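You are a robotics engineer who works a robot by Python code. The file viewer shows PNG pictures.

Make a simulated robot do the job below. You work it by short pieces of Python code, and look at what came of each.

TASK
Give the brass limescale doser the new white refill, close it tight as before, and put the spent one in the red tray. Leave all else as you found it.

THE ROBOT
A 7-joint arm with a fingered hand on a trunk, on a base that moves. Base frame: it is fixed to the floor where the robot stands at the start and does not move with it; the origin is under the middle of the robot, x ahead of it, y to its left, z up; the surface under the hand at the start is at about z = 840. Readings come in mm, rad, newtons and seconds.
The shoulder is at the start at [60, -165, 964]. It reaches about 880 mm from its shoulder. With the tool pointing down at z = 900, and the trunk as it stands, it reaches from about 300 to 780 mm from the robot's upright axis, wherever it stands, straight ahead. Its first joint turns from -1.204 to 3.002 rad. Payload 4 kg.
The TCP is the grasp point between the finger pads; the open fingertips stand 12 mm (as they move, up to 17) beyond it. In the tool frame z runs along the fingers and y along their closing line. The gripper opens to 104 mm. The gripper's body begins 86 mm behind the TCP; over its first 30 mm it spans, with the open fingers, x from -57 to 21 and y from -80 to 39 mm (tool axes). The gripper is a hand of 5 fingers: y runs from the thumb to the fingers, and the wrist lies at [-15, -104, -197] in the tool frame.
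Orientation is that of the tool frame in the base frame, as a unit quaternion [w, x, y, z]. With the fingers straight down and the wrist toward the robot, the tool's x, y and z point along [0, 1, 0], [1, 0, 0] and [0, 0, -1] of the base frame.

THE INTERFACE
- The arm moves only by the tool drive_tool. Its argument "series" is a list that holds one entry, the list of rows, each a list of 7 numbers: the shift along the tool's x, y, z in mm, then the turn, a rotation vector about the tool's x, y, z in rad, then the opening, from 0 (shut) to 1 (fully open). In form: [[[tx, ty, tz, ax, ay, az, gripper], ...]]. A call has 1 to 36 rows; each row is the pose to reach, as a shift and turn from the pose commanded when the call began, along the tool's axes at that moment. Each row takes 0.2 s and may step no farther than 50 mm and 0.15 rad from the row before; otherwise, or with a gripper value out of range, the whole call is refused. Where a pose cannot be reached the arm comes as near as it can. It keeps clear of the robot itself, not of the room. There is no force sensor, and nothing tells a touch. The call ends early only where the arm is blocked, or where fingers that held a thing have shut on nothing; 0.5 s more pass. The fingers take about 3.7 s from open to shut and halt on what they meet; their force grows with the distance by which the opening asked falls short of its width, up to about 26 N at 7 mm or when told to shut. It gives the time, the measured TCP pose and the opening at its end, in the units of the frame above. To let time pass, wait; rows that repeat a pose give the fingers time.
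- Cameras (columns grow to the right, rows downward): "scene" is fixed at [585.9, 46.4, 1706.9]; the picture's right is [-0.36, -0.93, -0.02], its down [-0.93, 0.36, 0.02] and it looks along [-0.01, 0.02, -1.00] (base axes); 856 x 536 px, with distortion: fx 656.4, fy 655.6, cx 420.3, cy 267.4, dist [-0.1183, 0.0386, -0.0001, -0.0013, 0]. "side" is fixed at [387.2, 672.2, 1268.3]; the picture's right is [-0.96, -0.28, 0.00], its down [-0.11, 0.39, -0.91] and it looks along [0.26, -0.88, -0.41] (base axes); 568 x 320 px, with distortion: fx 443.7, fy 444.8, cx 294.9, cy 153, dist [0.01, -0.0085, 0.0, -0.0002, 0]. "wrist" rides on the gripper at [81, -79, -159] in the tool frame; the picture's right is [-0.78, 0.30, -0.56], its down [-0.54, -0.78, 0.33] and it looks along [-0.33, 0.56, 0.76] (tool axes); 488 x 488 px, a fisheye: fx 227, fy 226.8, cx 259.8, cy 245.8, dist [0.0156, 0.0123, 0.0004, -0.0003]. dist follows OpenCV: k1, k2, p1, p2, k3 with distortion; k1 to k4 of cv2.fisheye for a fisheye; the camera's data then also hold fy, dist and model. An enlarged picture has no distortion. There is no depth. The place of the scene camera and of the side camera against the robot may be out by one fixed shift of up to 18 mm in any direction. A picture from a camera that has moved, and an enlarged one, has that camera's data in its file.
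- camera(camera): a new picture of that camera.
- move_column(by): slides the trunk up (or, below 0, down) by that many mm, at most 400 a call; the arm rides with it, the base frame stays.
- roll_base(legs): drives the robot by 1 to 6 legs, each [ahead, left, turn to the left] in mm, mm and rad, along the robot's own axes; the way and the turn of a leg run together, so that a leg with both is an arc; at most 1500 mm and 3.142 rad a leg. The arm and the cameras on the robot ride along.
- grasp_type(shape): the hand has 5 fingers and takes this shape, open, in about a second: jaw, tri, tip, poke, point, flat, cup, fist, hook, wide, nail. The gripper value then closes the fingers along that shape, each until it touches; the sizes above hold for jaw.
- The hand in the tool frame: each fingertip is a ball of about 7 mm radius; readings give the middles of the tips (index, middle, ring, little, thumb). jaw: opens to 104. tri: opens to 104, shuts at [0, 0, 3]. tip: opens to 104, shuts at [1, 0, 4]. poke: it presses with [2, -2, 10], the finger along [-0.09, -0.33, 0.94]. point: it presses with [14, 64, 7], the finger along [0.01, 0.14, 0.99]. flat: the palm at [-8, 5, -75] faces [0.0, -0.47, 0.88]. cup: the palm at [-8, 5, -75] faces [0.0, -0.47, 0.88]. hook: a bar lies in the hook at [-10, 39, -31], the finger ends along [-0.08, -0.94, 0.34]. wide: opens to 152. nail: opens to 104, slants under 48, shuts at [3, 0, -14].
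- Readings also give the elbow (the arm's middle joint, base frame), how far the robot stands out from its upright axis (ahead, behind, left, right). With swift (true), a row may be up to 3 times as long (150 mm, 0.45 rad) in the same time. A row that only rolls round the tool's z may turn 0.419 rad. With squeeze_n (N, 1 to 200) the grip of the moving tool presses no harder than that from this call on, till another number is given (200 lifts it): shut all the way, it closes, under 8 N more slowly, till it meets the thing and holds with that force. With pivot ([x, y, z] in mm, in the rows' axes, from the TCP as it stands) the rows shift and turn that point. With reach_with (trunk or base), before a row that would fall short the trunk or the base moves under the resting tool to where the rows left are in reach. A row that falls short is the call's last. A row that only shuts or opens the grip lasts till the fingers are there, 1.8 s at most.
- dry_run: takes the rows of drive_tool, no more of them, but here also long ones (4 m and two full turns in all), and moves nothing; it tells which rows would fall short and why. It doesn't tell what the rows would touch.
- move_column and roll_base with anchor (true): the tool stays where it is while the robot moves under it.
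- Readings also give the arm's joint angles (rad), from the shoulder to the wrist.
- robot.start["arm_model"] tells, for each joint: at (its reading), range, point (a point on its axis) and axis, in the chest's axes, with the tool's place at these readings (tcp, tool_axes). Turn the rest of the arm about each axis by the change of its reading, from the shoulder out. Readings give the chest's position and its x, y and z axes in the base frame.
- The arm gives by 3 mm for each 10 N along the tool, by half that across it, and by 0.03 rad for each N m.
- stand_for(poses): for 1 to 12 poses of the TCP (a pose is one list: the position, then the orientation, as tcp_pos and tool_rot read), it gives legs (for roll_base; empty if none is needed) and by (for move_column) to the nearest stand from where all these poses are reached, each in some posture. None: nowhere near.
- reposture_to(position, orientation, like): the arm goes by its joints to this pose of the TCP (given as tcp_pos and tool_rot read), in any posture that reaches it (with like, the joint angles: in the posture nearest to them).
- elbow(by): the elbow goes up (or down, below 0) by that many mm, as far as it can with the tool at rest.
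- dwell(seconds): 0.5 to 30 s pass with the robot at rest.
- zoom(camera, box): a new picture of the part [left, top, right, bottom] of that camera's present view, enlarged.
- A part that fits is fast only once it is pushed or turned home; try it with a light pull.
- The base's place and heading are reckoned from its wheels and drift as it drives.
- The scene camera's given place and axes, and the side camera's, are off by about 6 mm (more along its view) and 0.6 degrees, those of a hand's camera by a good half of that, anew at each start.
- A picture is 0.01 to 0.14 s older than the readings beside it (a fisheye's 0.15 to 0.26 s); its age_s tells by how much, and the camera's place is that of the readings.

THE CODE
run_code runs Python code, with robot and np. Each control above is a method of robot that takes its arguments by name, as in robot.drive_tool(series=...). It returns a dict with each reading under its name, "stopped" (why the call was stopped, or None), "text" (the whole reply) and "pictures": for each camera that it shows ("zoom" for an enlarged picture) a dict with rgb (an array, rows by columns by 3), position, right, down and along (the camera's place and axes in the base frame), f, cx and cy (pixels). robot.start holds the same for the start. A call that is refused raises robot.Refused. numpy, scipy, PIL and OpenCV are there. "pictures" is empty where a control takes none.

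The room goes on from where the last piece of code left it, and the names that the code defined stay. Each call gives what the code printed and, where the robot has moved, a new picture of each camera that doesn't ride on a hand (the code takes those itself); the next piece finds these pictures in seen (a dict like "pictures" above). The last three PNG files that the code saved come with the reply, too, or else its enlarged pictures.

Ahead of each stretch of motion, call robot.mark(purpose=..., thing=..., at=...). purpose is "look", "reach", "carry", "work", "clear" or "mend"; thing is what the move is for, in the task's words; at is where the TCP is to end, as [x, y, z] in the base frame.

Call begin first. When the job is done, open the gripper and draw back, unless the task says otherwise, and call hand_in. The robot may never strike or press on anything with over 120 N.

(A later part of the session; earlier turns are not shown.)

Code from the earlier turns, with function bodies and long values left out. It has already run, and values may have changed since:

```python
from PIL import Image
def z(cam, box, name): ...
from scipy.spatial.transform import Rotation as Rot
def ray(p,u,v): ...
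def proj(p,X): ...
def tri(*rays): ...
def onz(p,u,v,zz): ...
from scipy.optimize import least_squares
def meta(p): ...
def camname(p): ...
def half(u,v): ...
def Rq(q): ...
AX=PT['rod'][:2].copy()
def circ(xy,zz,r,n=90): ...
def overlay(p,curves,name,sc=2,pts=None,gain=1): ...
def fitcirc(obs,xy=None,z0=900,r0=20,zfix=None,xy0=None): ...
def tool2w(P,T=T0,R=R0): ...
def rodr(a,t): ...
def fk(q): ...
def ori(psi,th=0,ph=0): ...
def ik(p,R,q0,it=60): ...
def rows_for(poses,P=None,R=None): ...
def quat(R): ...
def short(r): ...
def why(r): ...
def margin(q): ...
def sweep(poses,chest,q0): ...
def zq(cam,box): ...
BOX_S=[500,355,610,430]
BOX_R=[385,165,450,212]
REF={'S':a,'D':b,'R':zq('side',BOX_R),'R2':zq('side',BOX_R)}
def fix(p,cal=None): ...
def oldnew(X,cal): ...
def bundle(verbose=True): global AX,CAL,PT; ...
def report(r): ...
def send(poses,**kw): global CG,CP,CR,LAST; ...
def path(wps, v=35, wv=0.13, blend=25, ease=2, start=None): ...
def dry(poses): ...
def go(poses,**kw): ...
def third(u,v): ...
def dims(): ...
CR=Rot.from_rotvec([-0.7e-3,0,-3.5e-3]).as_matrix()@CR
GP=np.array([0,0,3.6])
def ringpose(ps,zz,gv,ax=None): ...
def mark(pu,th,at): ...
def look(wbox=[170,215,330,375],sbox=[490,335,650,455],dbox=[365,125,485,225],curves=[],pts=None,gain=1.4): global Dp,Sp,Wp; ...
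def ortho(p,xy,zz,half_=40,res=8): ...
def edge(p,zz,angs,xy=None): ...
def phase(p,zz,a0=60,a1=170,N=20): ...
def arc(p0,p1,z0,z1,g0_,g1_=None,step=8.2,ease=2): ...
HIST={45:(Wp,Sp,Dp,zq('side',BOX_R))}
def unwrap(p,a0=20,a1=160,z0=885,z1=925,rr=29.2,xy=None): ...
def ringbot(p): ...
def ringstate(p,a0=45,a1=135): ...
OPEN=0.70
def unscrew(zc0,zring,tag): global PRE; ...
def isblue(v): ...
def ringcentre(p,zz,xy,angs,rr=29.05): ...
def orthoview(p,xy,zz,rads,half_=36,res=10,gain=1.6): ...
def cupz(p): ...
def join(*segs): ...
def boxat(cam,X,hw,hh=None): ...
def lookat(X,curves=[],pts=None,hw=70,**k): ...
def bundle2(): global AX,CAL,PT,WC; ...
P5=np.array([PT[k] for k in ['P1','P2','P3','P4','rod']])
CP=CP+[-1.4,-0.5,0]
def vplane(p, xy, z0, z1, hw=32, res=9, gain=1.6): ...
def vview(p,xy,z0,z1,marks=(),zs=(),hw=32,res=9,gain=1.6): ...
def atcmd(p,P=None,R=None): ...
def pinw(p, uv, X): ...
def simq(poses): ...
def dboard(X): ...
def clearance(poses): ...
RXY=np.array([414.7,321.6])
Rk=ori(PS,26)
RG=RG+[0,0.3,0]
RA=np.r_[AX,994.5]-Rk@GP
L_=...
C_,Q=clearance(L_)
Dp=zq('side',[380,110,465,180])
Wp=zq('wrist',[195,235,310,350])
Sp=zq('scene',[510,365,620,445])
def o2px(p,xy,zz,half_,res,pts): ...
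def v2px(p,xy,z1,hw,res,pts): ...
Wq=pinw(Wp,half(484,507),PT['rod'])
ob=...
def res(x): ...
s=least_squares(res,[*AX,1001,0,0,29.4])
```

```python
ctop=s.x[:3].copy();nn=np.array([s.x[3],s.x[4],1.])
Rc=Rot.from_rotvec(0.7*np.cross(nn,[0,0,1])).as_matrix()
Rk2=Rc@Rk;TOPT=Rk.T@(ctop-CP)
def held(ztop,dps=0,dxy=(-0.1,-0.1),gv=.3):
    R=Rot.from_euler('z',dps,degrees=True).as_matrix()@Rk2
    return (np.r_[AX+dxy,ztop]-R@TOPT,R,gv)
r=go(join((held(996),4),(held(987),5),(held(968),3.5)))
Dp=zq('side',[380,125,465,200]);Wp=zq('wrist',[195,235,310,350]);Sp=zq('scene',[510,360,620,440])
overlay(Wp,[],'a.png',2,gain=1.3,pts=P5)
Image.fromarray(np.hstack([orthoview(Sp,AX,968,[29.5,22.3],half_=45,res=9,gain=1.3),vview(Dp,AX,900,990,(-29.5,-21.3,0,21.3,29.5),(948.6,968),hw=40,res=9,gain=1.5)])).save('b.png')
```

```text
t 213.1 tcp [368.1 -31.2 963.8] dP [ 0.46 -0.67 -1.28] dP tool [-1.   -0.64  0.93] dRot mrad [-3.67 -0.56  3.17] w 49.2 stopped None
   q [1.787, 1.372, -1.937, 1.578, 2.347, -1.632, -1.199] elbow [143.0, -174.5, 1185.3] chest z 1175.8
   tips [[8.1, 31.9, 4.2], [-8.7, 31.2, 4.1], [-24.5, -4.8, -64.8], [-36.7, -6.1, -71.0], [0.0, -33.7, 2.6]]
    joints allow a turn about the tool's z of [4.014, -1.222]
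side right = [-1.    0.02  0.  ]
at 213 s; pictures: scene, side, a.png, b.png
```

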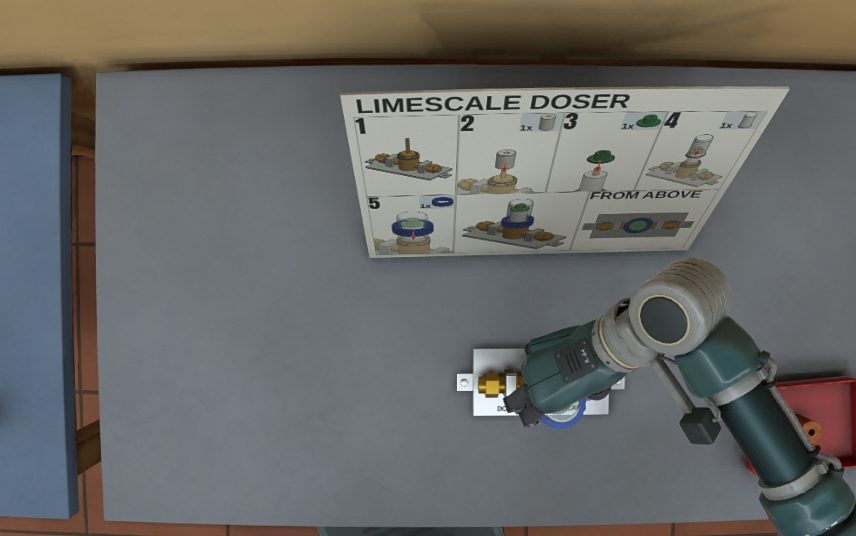

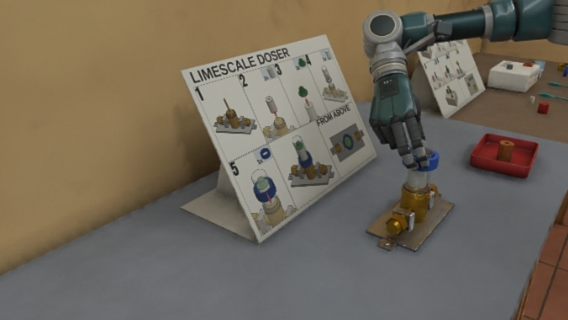

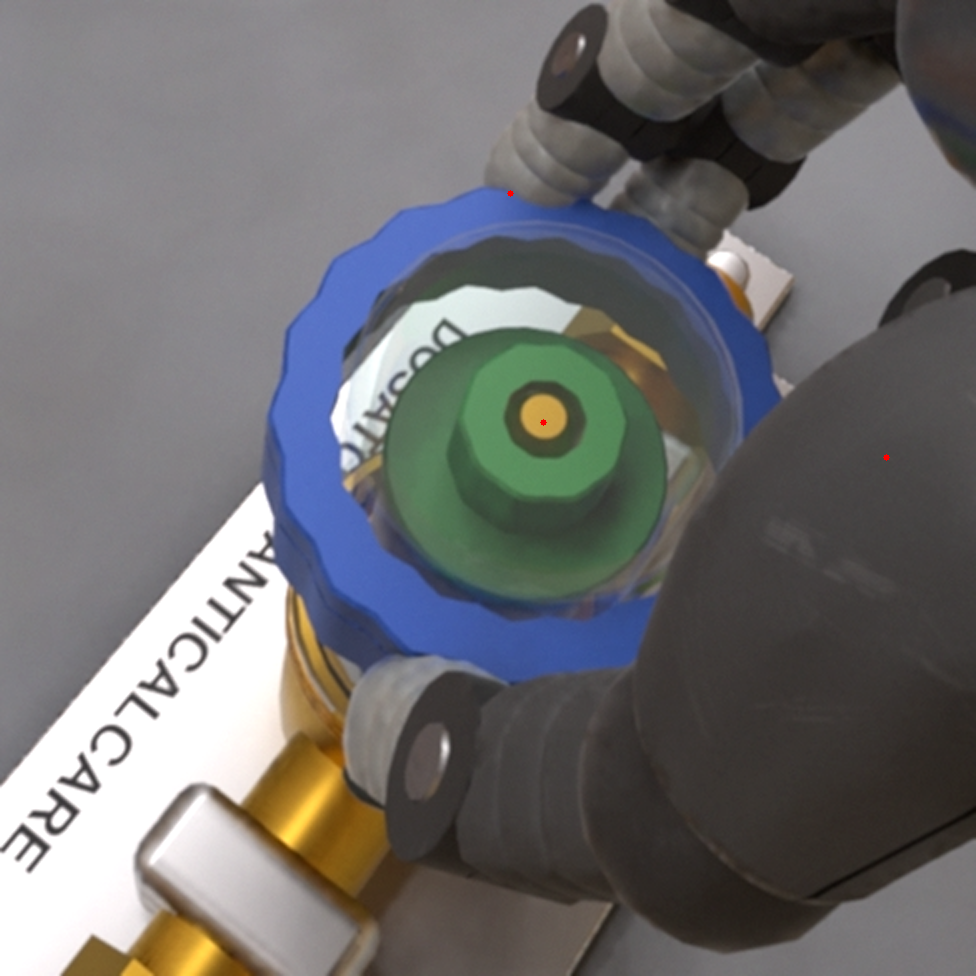

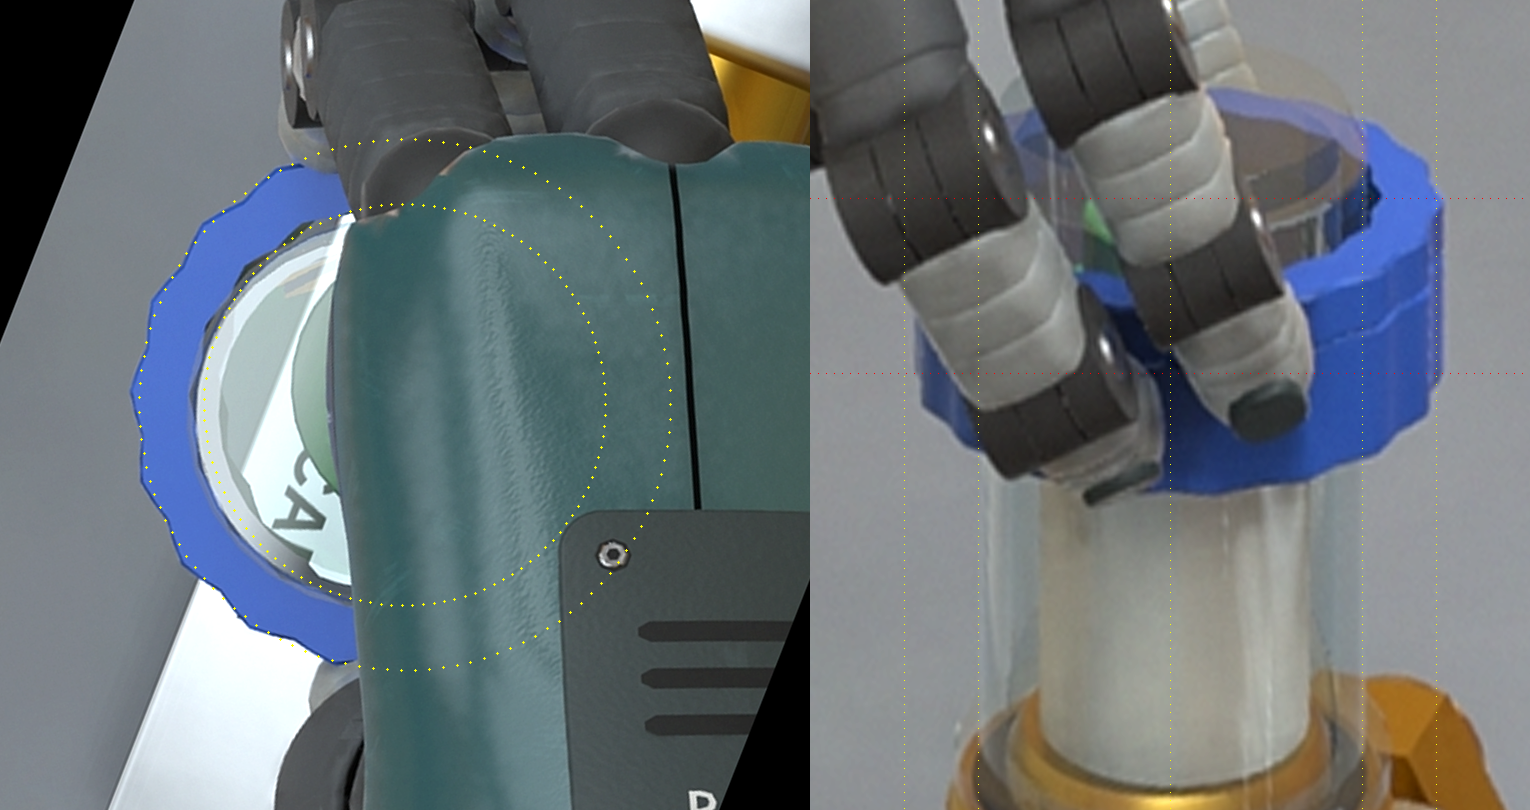

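```python
DXY=np.array([0.75,-0.3])
r=go(join((held(962,dxy=DXY),6),(held(934,dxy=DXY),7),(held(931,dxy=DXY),3)))
def ringlook(zt):
    global Dp,Wp,Sp
    Dp=zq('side',[380,140,465,215]);Wp=zq('wrist',[180,210,330,360]);Sp=zq('scene',BOX_S)
    overlay(Wp,[],'a.png',2,gain=1.3,pts=P5)
    Image.fromarray(np.hstack([orthoview(Sp,AX,zt,[29.5,22.3],half_=45,res=9,gain=1.3),vview(Dp,AX,870,960,(-29.5,-21.3,0,21.3,29.5),(zt-19.4,zt),hw=40,res=9,gain=1.5)])).save('b.png')
ringlook(931)
```

```text
t 215.2 tcp [369.8 -29.8 928. ] dP [ 1.31  0.93 -0.08] dP tool [-1.15  1.04 -0.45] dRot mrad [-3.67 -0.56  3.17] w 49.2 stopped None
   q [1.745, 1.346, -2.005, 1.55, 2.349, -1.553, -1.274] elbow [149.7, -173.7, 1181.4] chest z 1176.2
   tips [[8.1, 31.9, 4.2], [-8.7, 31.2, 4.1], [-24.5, -4.8, -64.8], [-36.7, -6.1, -71.0], [0.0, -33.7, 2.6]]
    joints allow a turn about the tool's z of [4.014, -1.745]
side right = [-1.    0.02  0.  ]
at 215 s; pictures: scene, side, a.png, b.png
```

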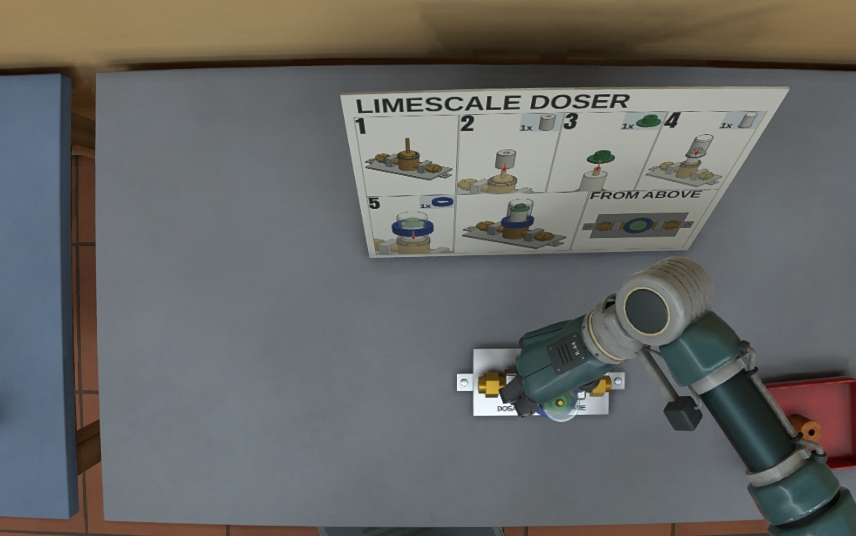

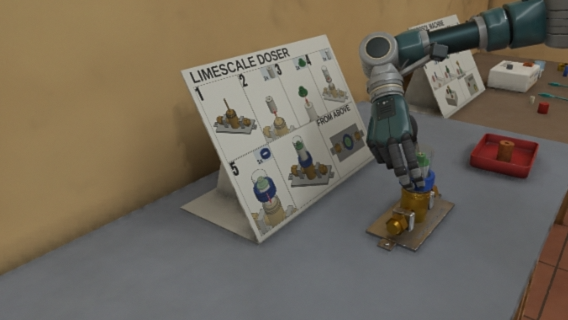

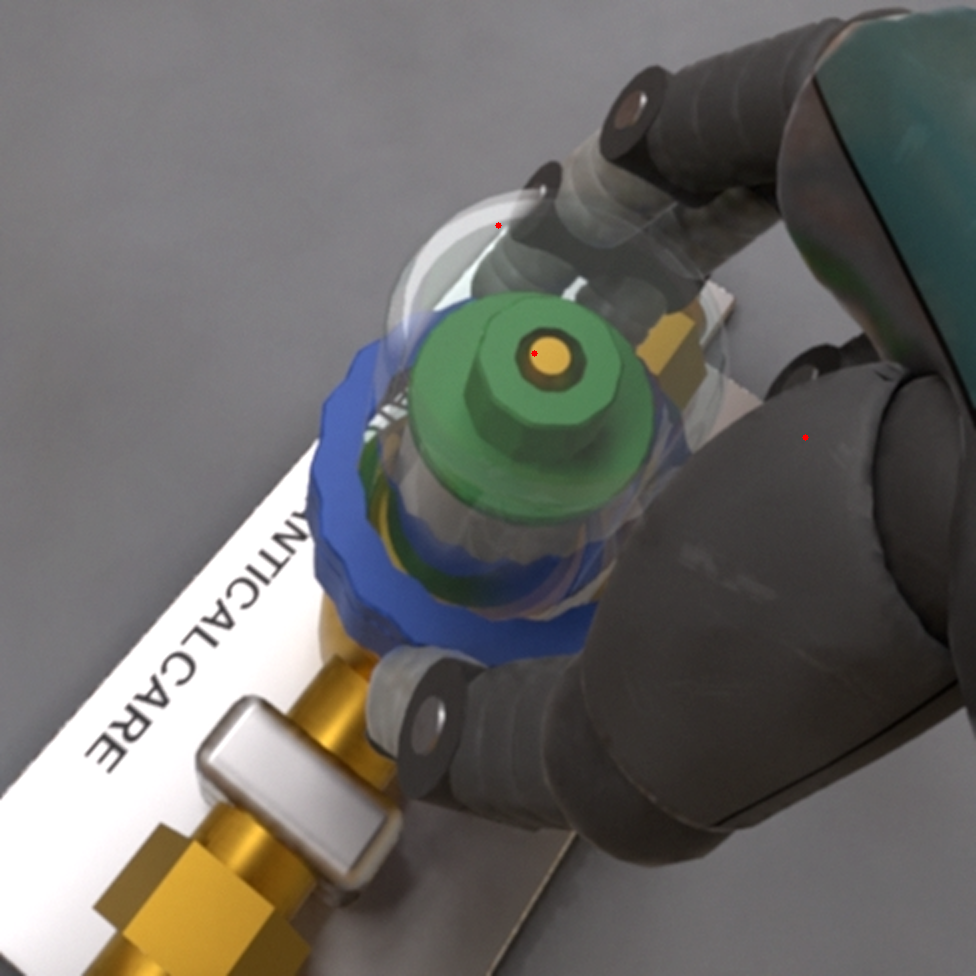

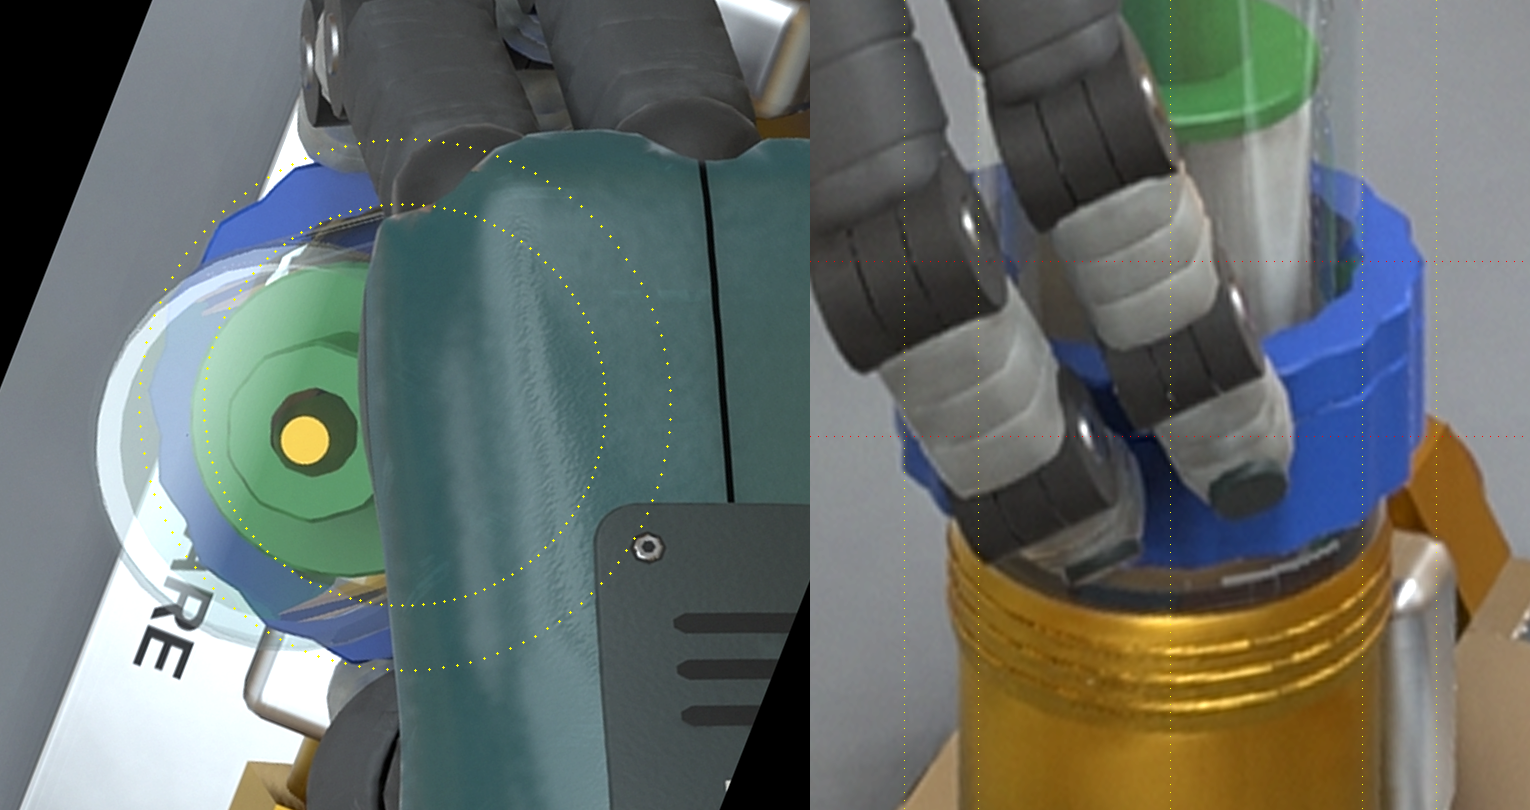

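```python
LAST=robot.dwell(seconds=0.5);report(LAST);ringlook(931)
```

```text
t 215.7 tcp [369.8 -29.7 928.1] dP [1.31 1.03 0.02] dP tool [-1.1   1.14 -0.53] dRot mrad [-3.67 -0.56  3.17] w 49.2 stopped None
   q [1.745, 1.346, -2.005, 1.552, 2.349, -1.553, -1.274] elbow [149.7, -173.7, 1181.4] chest z 1176.2
   tips [[8.1, 31.9, 4.2], [-8.7, 31.2, 4.1], [-24.5, -4.8, -64.8], [-36.7, -6.1, -71.0], [0.0, -33.7, 2.6]]
side right = [-1.    0.02  0.  ]
at 216 s; pictures: scene, side, a.png, b.png
```

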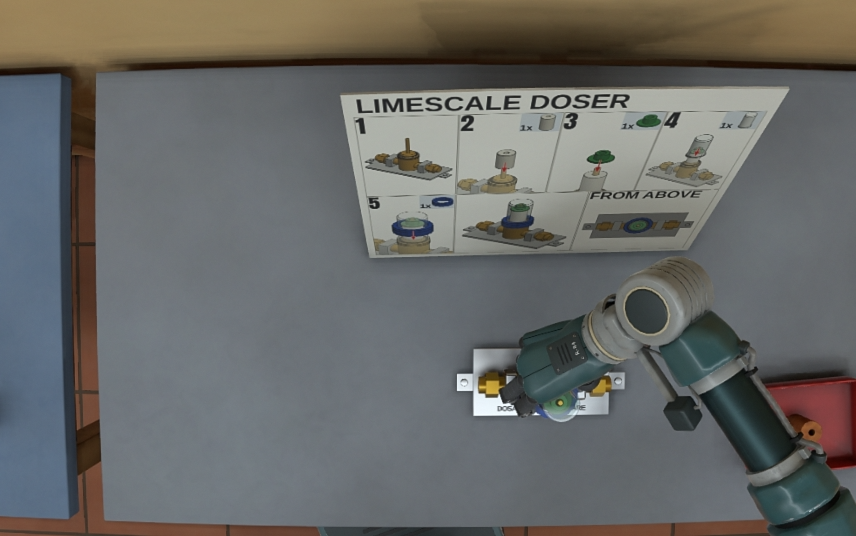

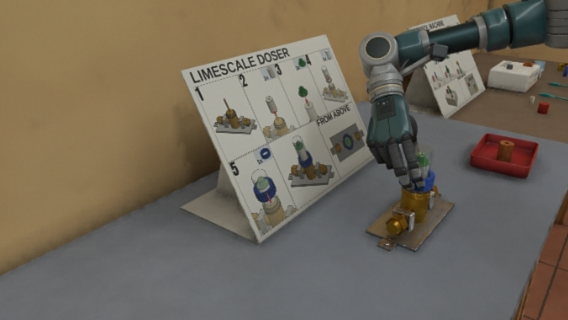

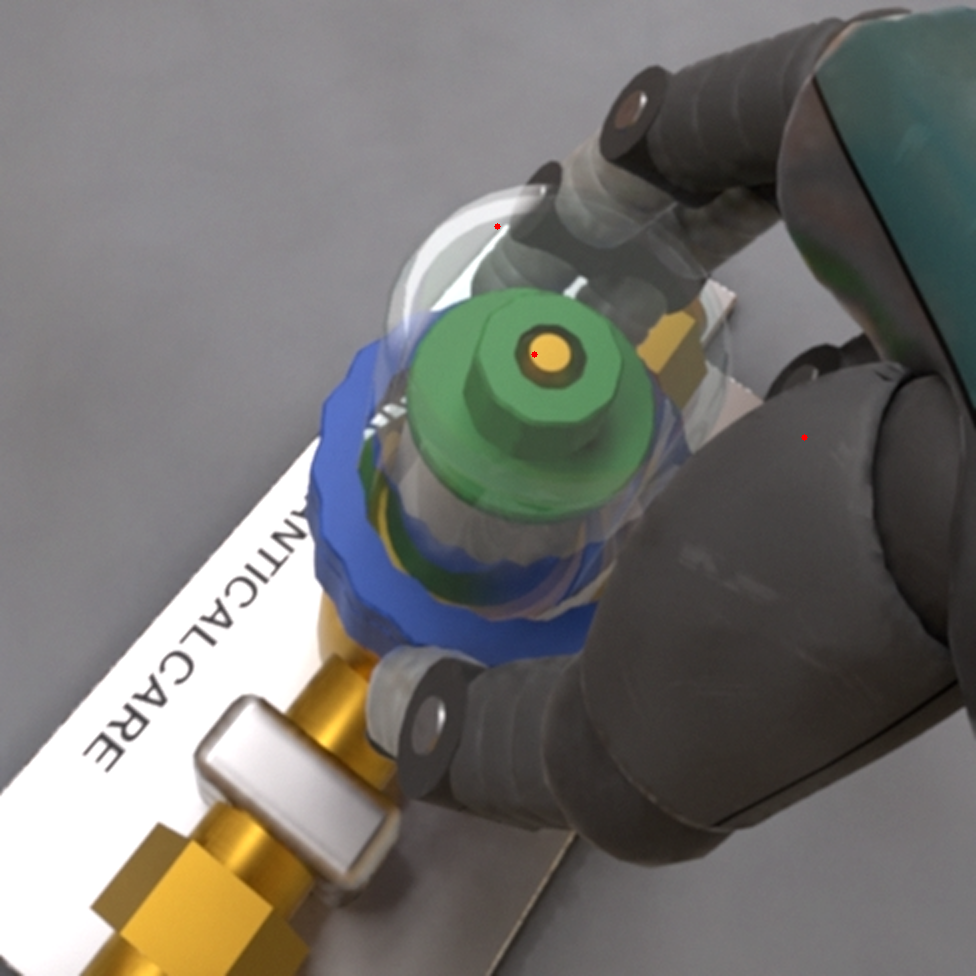

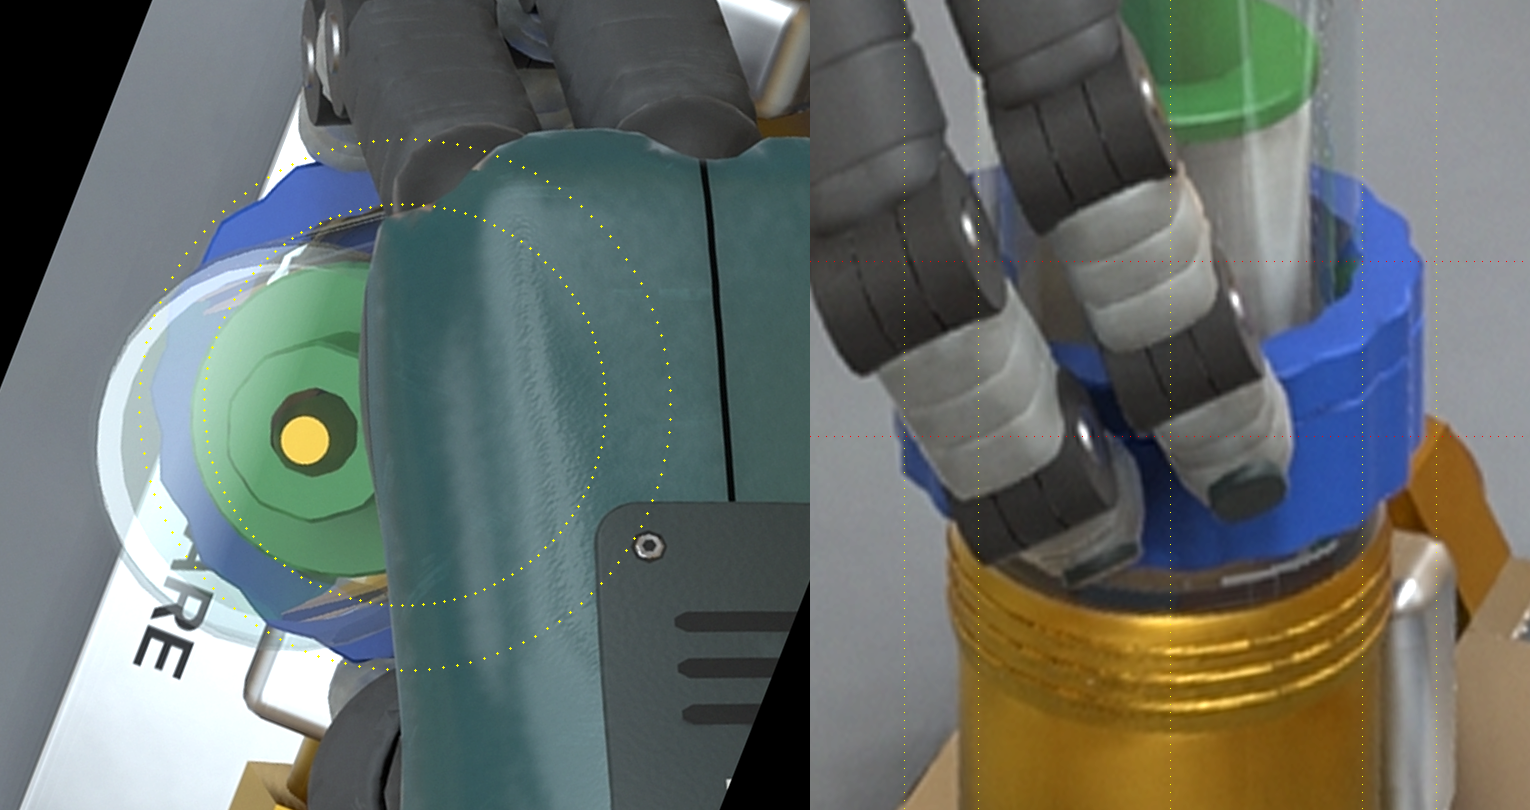

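```python
DXY=DXY+[-1.15,-0.4]
r=go(join((held(929.5,dxy=DXY),2),(held(921.5,dxy=DXY),2.5)))
ringlook(922.7);print(ringstate(zq('side',BOX_R),95,140),[ringstate(HIST[1107][4]),ringstate(REF['R'])])
```

```text
t 217.4 tcp [369.4 -30.6 918.8] dP [2.06 0.53 0.22] dP tool [-1.72  0.7  -1.05] dRot mrad [-1.72 -0.63  2.73] w 48.6 stopped None
   q [1.724, 1.342, -2.007, 1.546, 2.349, -1.538, -1.292] elbow [149.7, -172.3, 1184.3] chest z 1176.3
   tips [[9.1, 31.3, 4.0], [-8.7, 31.6, 3.6], [-24.5, -4.8, -64.8], [-36.7, -6.1, -71.0], [0.0, -33.7, 2.6]]
    joints allow a turn about the tool's z of [4.014, -1.745]
side right = [-1.    0.02  0.  ]
{'z': np.float64(903.29), 'phase': np.float64(6.48), 'amp': np.float64(0.29), 'n': 315} [{'z': np.float64(902.21), 'phase': np.float64(15.94), 'amp': np.float64(0.31), 'n': 630}, {'z': np.float64(894.29), 'phase': np.float64(8.86), 'amp': np.float64(0.28), 'n': 630}]
at 217 s; pictures: scene, side, a.png, b.png
```

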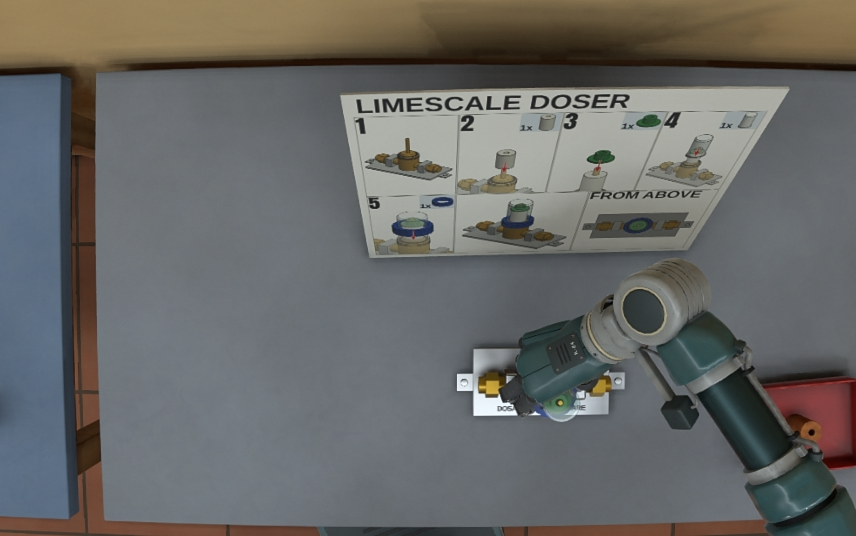

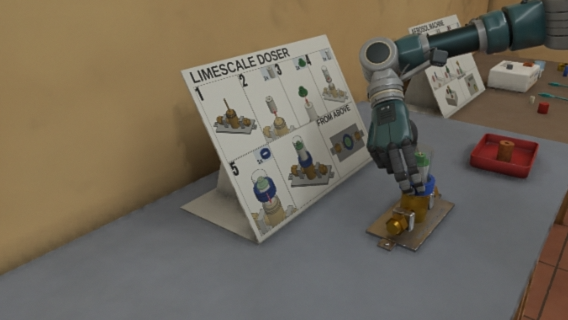

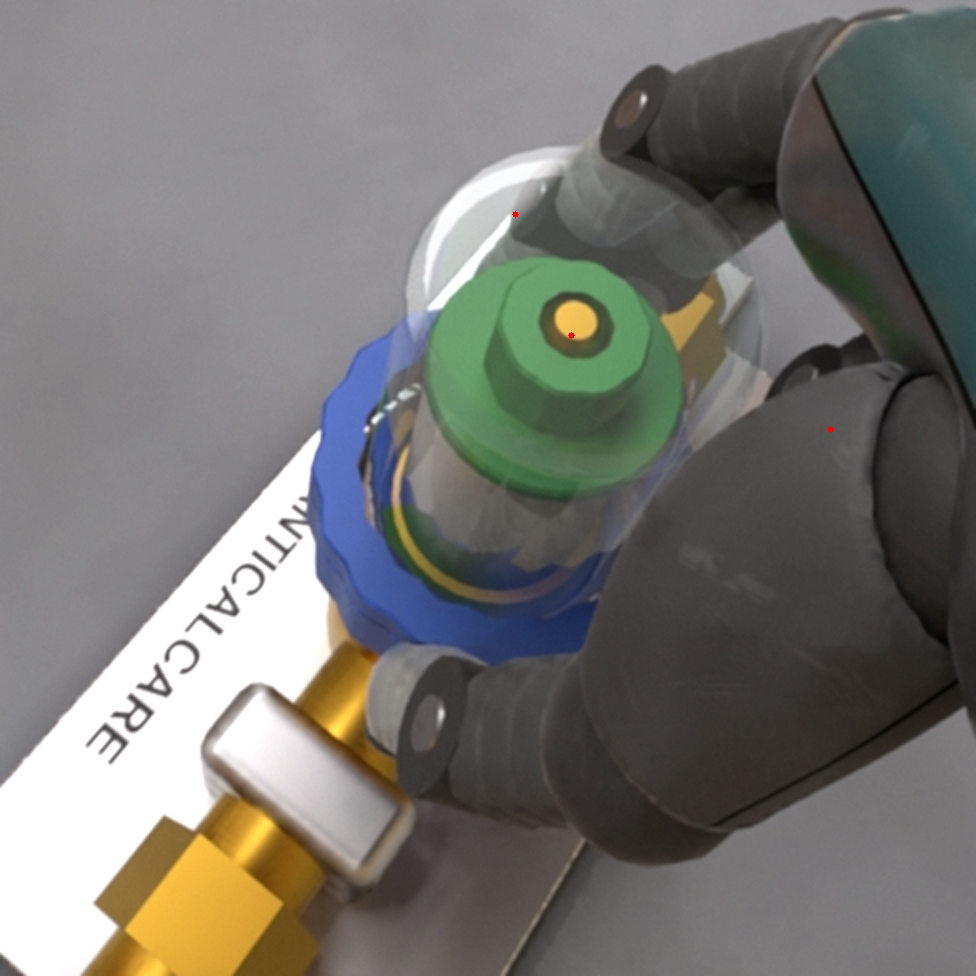

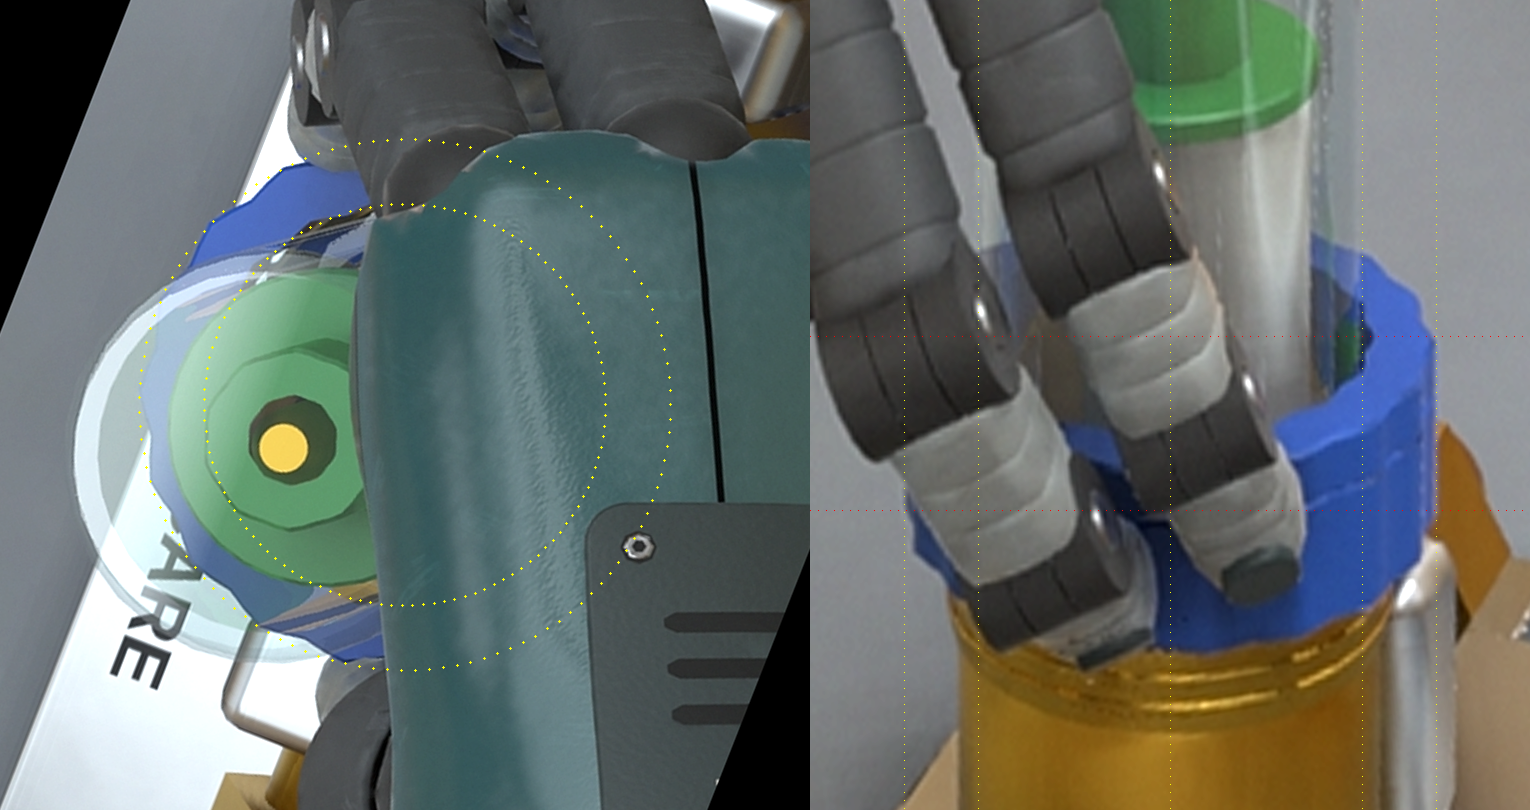

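```python
def ramp(total,step=8.2,ease=3):
    n=int(np.ceil(abs(total)/step+ease));vel=np.minimum(1,np.minimum(np.arange(1,n+1),np.arange(n,0,-1))/(ease+1));return np.cumsum(vel)/vel.sum()
A_=[held(921.0-0.92*t-0.6*min(1,t*6),dps=-110*t,dxy=DXY*(1-0.7*t)) for t in ramp(110,6.5)]
Q=simq(A_);print(Q[-5:],np.abs(np.diff(Q,axis=0)).max(0))
assert np.abs(np.diff(Q,axis=0)).max()<0.35
mark('work','blue ring of the limescale doser',A_[-1][0])
r=go(A_,squeeze_n=20)
ringlook(921.8);print(ringstate(zq('side',BOX_R)))
```

```text
[[ 1.55  1.96 -1.86  2.19  1.55 -0.55  0.44]
 [ 1.53  1.97 -1.86  2.25  1.32 -0.54  0.73]
 [ 1.55  1.98 -1.88  2.29  1.15 -0.56  0.94]
 [ 1.57  1.99 -1.91  2.31  1.05 -0.59  1.07]
 [ 1.59  1.99 -1.92  2.32  1.   -0.61  1.13]] [0.05 0.05 0.02 0.06 0.22 0.08 0.29]
t 221.9 tcp [368.7 -31.1 918.3] dP [ 0.85 -0.41  1.74] dP tool [ 0.73  0.96 -1.58] dRot mrad [-0.41 -1.95  1.94] w 47.2 stopped None
   q [1.627, 2.002, -1.943, 2.334, 1.002, -0.627, 1.117] elbow [-68.3, -162.1, 1162.7] chest z 1176.8
   tips [[9.5, 29.0, 4.1], [-8.3, 31.5, 3.5], [-24.5, -4.8, -64.8], [-36.7, -6.1, -71.0], [0.0, -33.7, 2.6]]
    joints allow a turn about the tool's z of [2.094, -0.175]
side right = [-1.    0.02  0.  ]
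{'z': np.float64(902.38), 'phase': np.float64(17.42), 'amp': np.float64(0.29), 'n': 630}
at 222 s; pictures: scene, side, a.png, b.png
```

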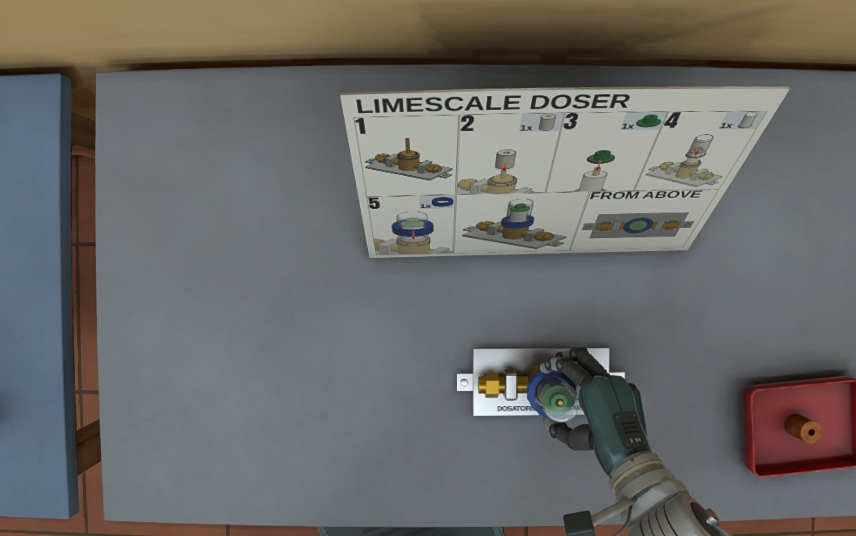

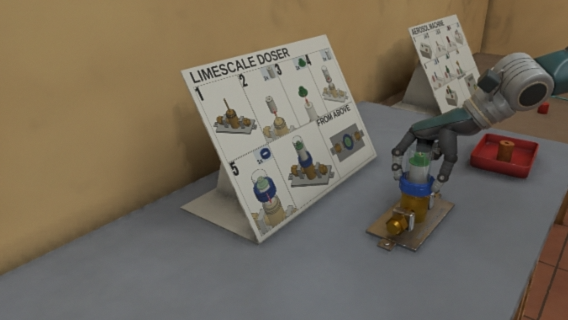

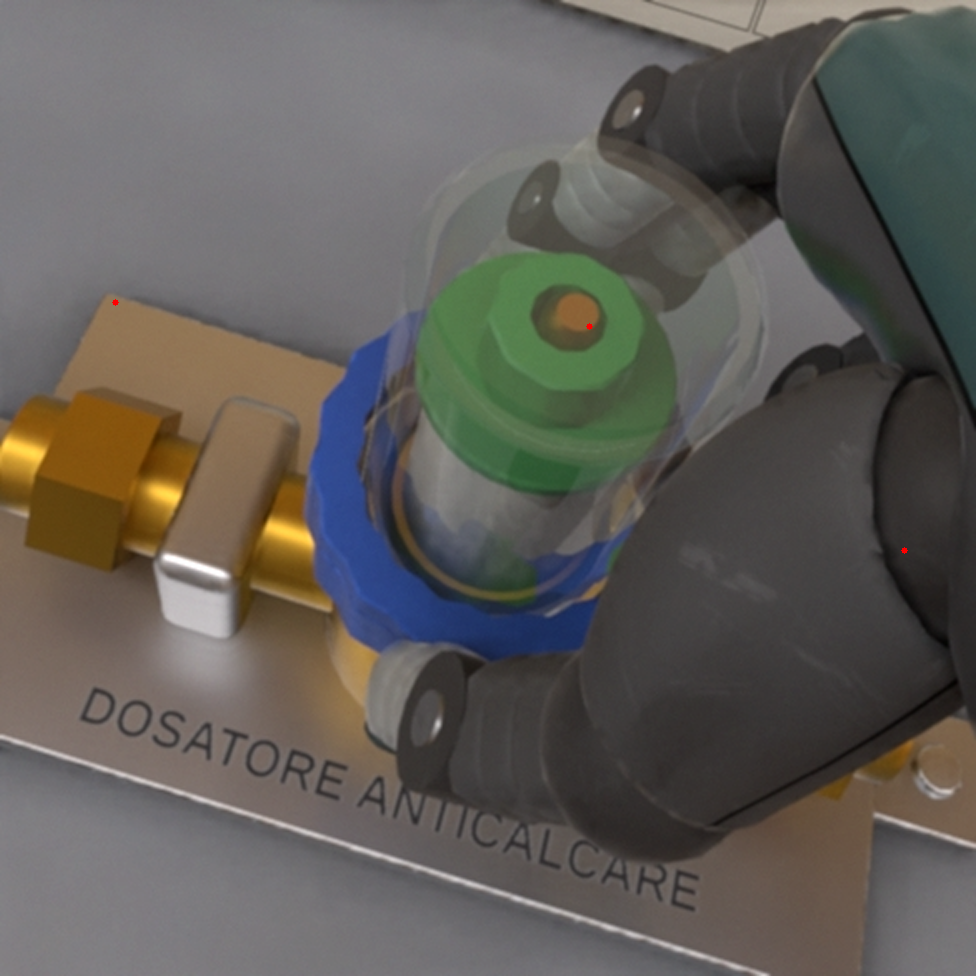

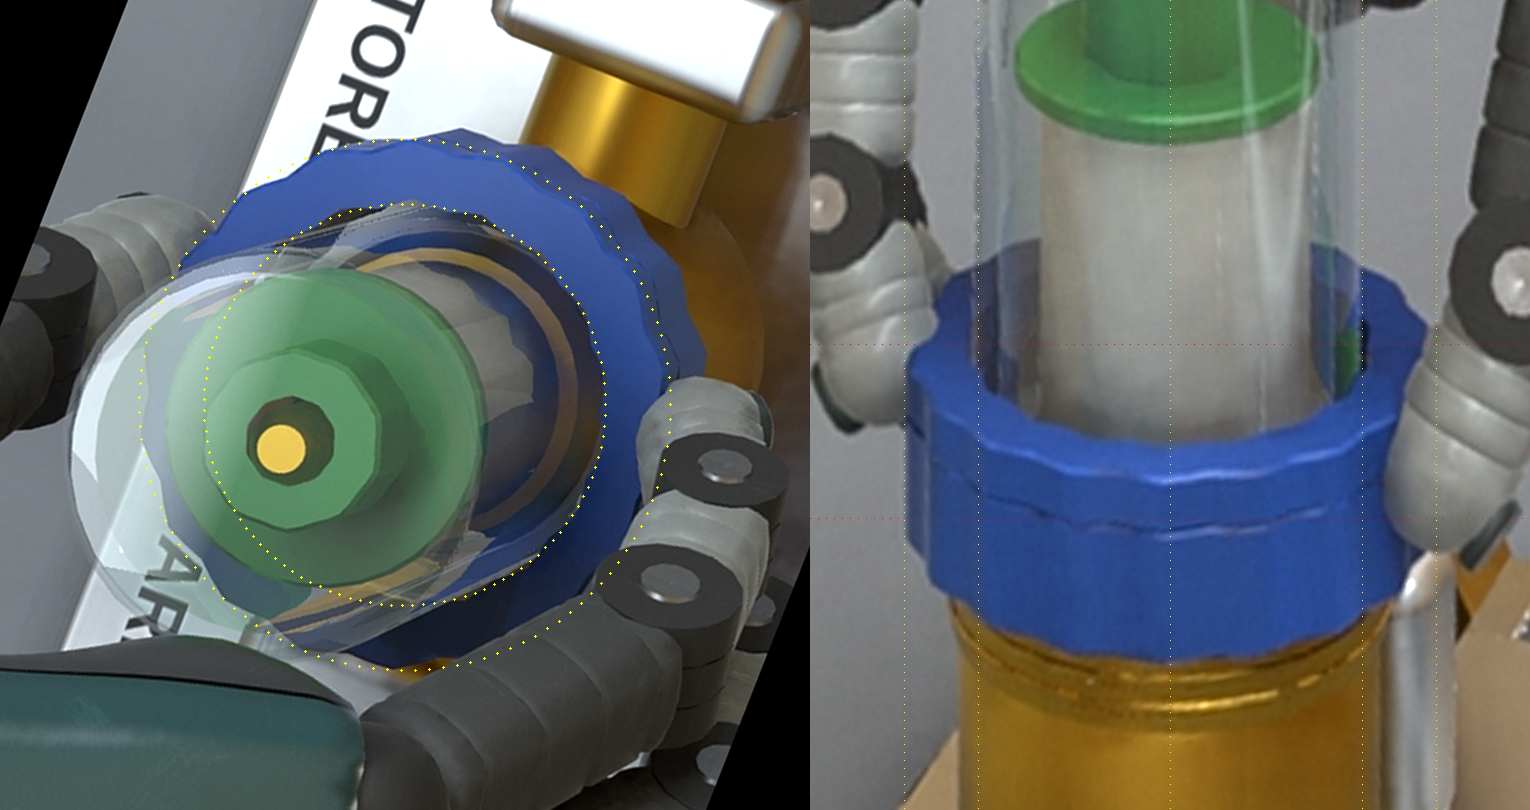

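```python
AXC=AX+[-0.3,-0.1]
def rpose(ps,th,zz,gv):
    R=ori(ps,th);return (np.r_[AXC,zz]-R@GP,R,gv)
def screw(zring,p_from,p0,p1,th0=42):
    z0=(CP+CR@GP)[2];zg=zring+9.7
    B_=[rpose(p_from+(p0-p_from)*t,th0+(42-th0)*np.clip((t-0.2)/0.6,0,1),z0+(zg-z0)*t,OPEN) for t in ramp(p0-p_from,7.9 if th0!=42 else 8.2,2)]
    mark('reach','blue ring of the limescale doser',B_[-1][0])
    go([(CP,CR,OPEN)]+B_)
    A_=[rpose(p0+(p1-p0)*t,42,zg+(p1-p0)/120*t,0.3) for t in ramp(p1-p0)]
    mark('work','blue ring of the limescale doser',A_[-1][0])
    go([(CP,CR,0.3)]+A_,squeeze_n=200)
    st_=ringstate(zq('side',BOX_R));print('RING',st_);return st_
st_=screw(902.38,-24.6,115,-35,26)
assert abs(st_['z']-(902.38-1.25))<0.25
st_=screw(st_['z'],-35,115,-35)
ringlook(st_['z']+19.4)
```

```text
t 227.2 tcp [370.8 -30.2 915.1] dP [ 1.08 -0.58  0.34] dP tool [-0.31 -0.98 -0.75] dRot mrad [3.39 1.32 0.77] w 73.5 stopped None
   q [1.621, 1.005, -2.04, 1.339, 2.283, -1.908, -1.485] elbow [253.9, -126.1, 1178.2] chest z 1178.1
   tips [[9.1, 42.7, 4.1], [-9.5, 44.0, 4.0], [-25.4, -7.1, -55.1], [-36.6, -7.9, -61.7], [-0.3, -45.0, 3.6]]
    joints allow a turn about the tool's z of [3.84, -0.524]
t 233.0 tcp [367.3 -34.  913.5] dP [ 1.14 -1.39 -0.01] dP tool [-0.36  1.73 -0.32] dRot mrad [ 0.98 -2.74  4.09] w 44.2 stopped None
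   q [0.445, 2.019, -1.295, 2.304, 2.281, 0.332, 0.26] elbow [1.7, -158.7, 1295.4] chest z 1175.6
   tips [[9.2, 32.6, 4.2], [-8.1, 30.9, 4.5], [-24.9, -3.7, -64.4], [-37.6, -4.8, -71.7], [0.0, -33.1, 3.3]]
    joints allow a turn about the tool's z of [1.047, -0.175]
RING {'z': np.float64(901.08), 'phase': np.float64(7.96), 'amp': np.float64(0.29), 'n': 630}
t 238.8 tcp [371.3 -28.1 913.2] dP [ 1.58  1.52 -0.26] dP tool [-1.71  0.71 -1.2 ] dRot mrad [1.3  5.42 3.39] w 74.6 stopped None
   q [-1.143, 2.459, 0.262, 1.339, -0.405, 1.653, 1.306] elbow [307.7, -59.3, 1270.8] chest z 1175.8
   tips [[9.3, 43.1, 4.1], [-7.9, 43.6, 4.0], [-25.1, -6.8, -54.8], [-38.0, -7.5, -62.4], [0.0, -45.3, 3.4]]
    joints allow a turn about the tool's z of [1.571, 0.0]
t 244.6 tcp [367.5 -33.  912.4] dP [ 1.34 -0.39  0.19] dP tool [0.47 1.32 0.16] dRot mrad [4.7  1.3  2.38] w 43.5 stopped None
   q [1.567, 2.077, -2.042, 2.309, 0.812, -0.323, 1.485] elbow [-93.2, -148.9, 1165.6] chest z 1173.8
   tips [[8.8, 32.3, 3.5], [-8.3, 32.3, 4.0], [-26.0, -4.7, -65.3], [-37.3, -5.5, -70.7], [-0.9, -32.6, 2.6]]
    joints allow a turn about the tool's z of [2.269, -6.283]
RING {'z': np.float64(899.87), 'phase': np.float64(18.72), 'amp': np.float64(0.26), 'n': 630}
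side right = [-1.    0.02  0.  ]
at 245 s; pictures: scene, side, a.png, b.png
```

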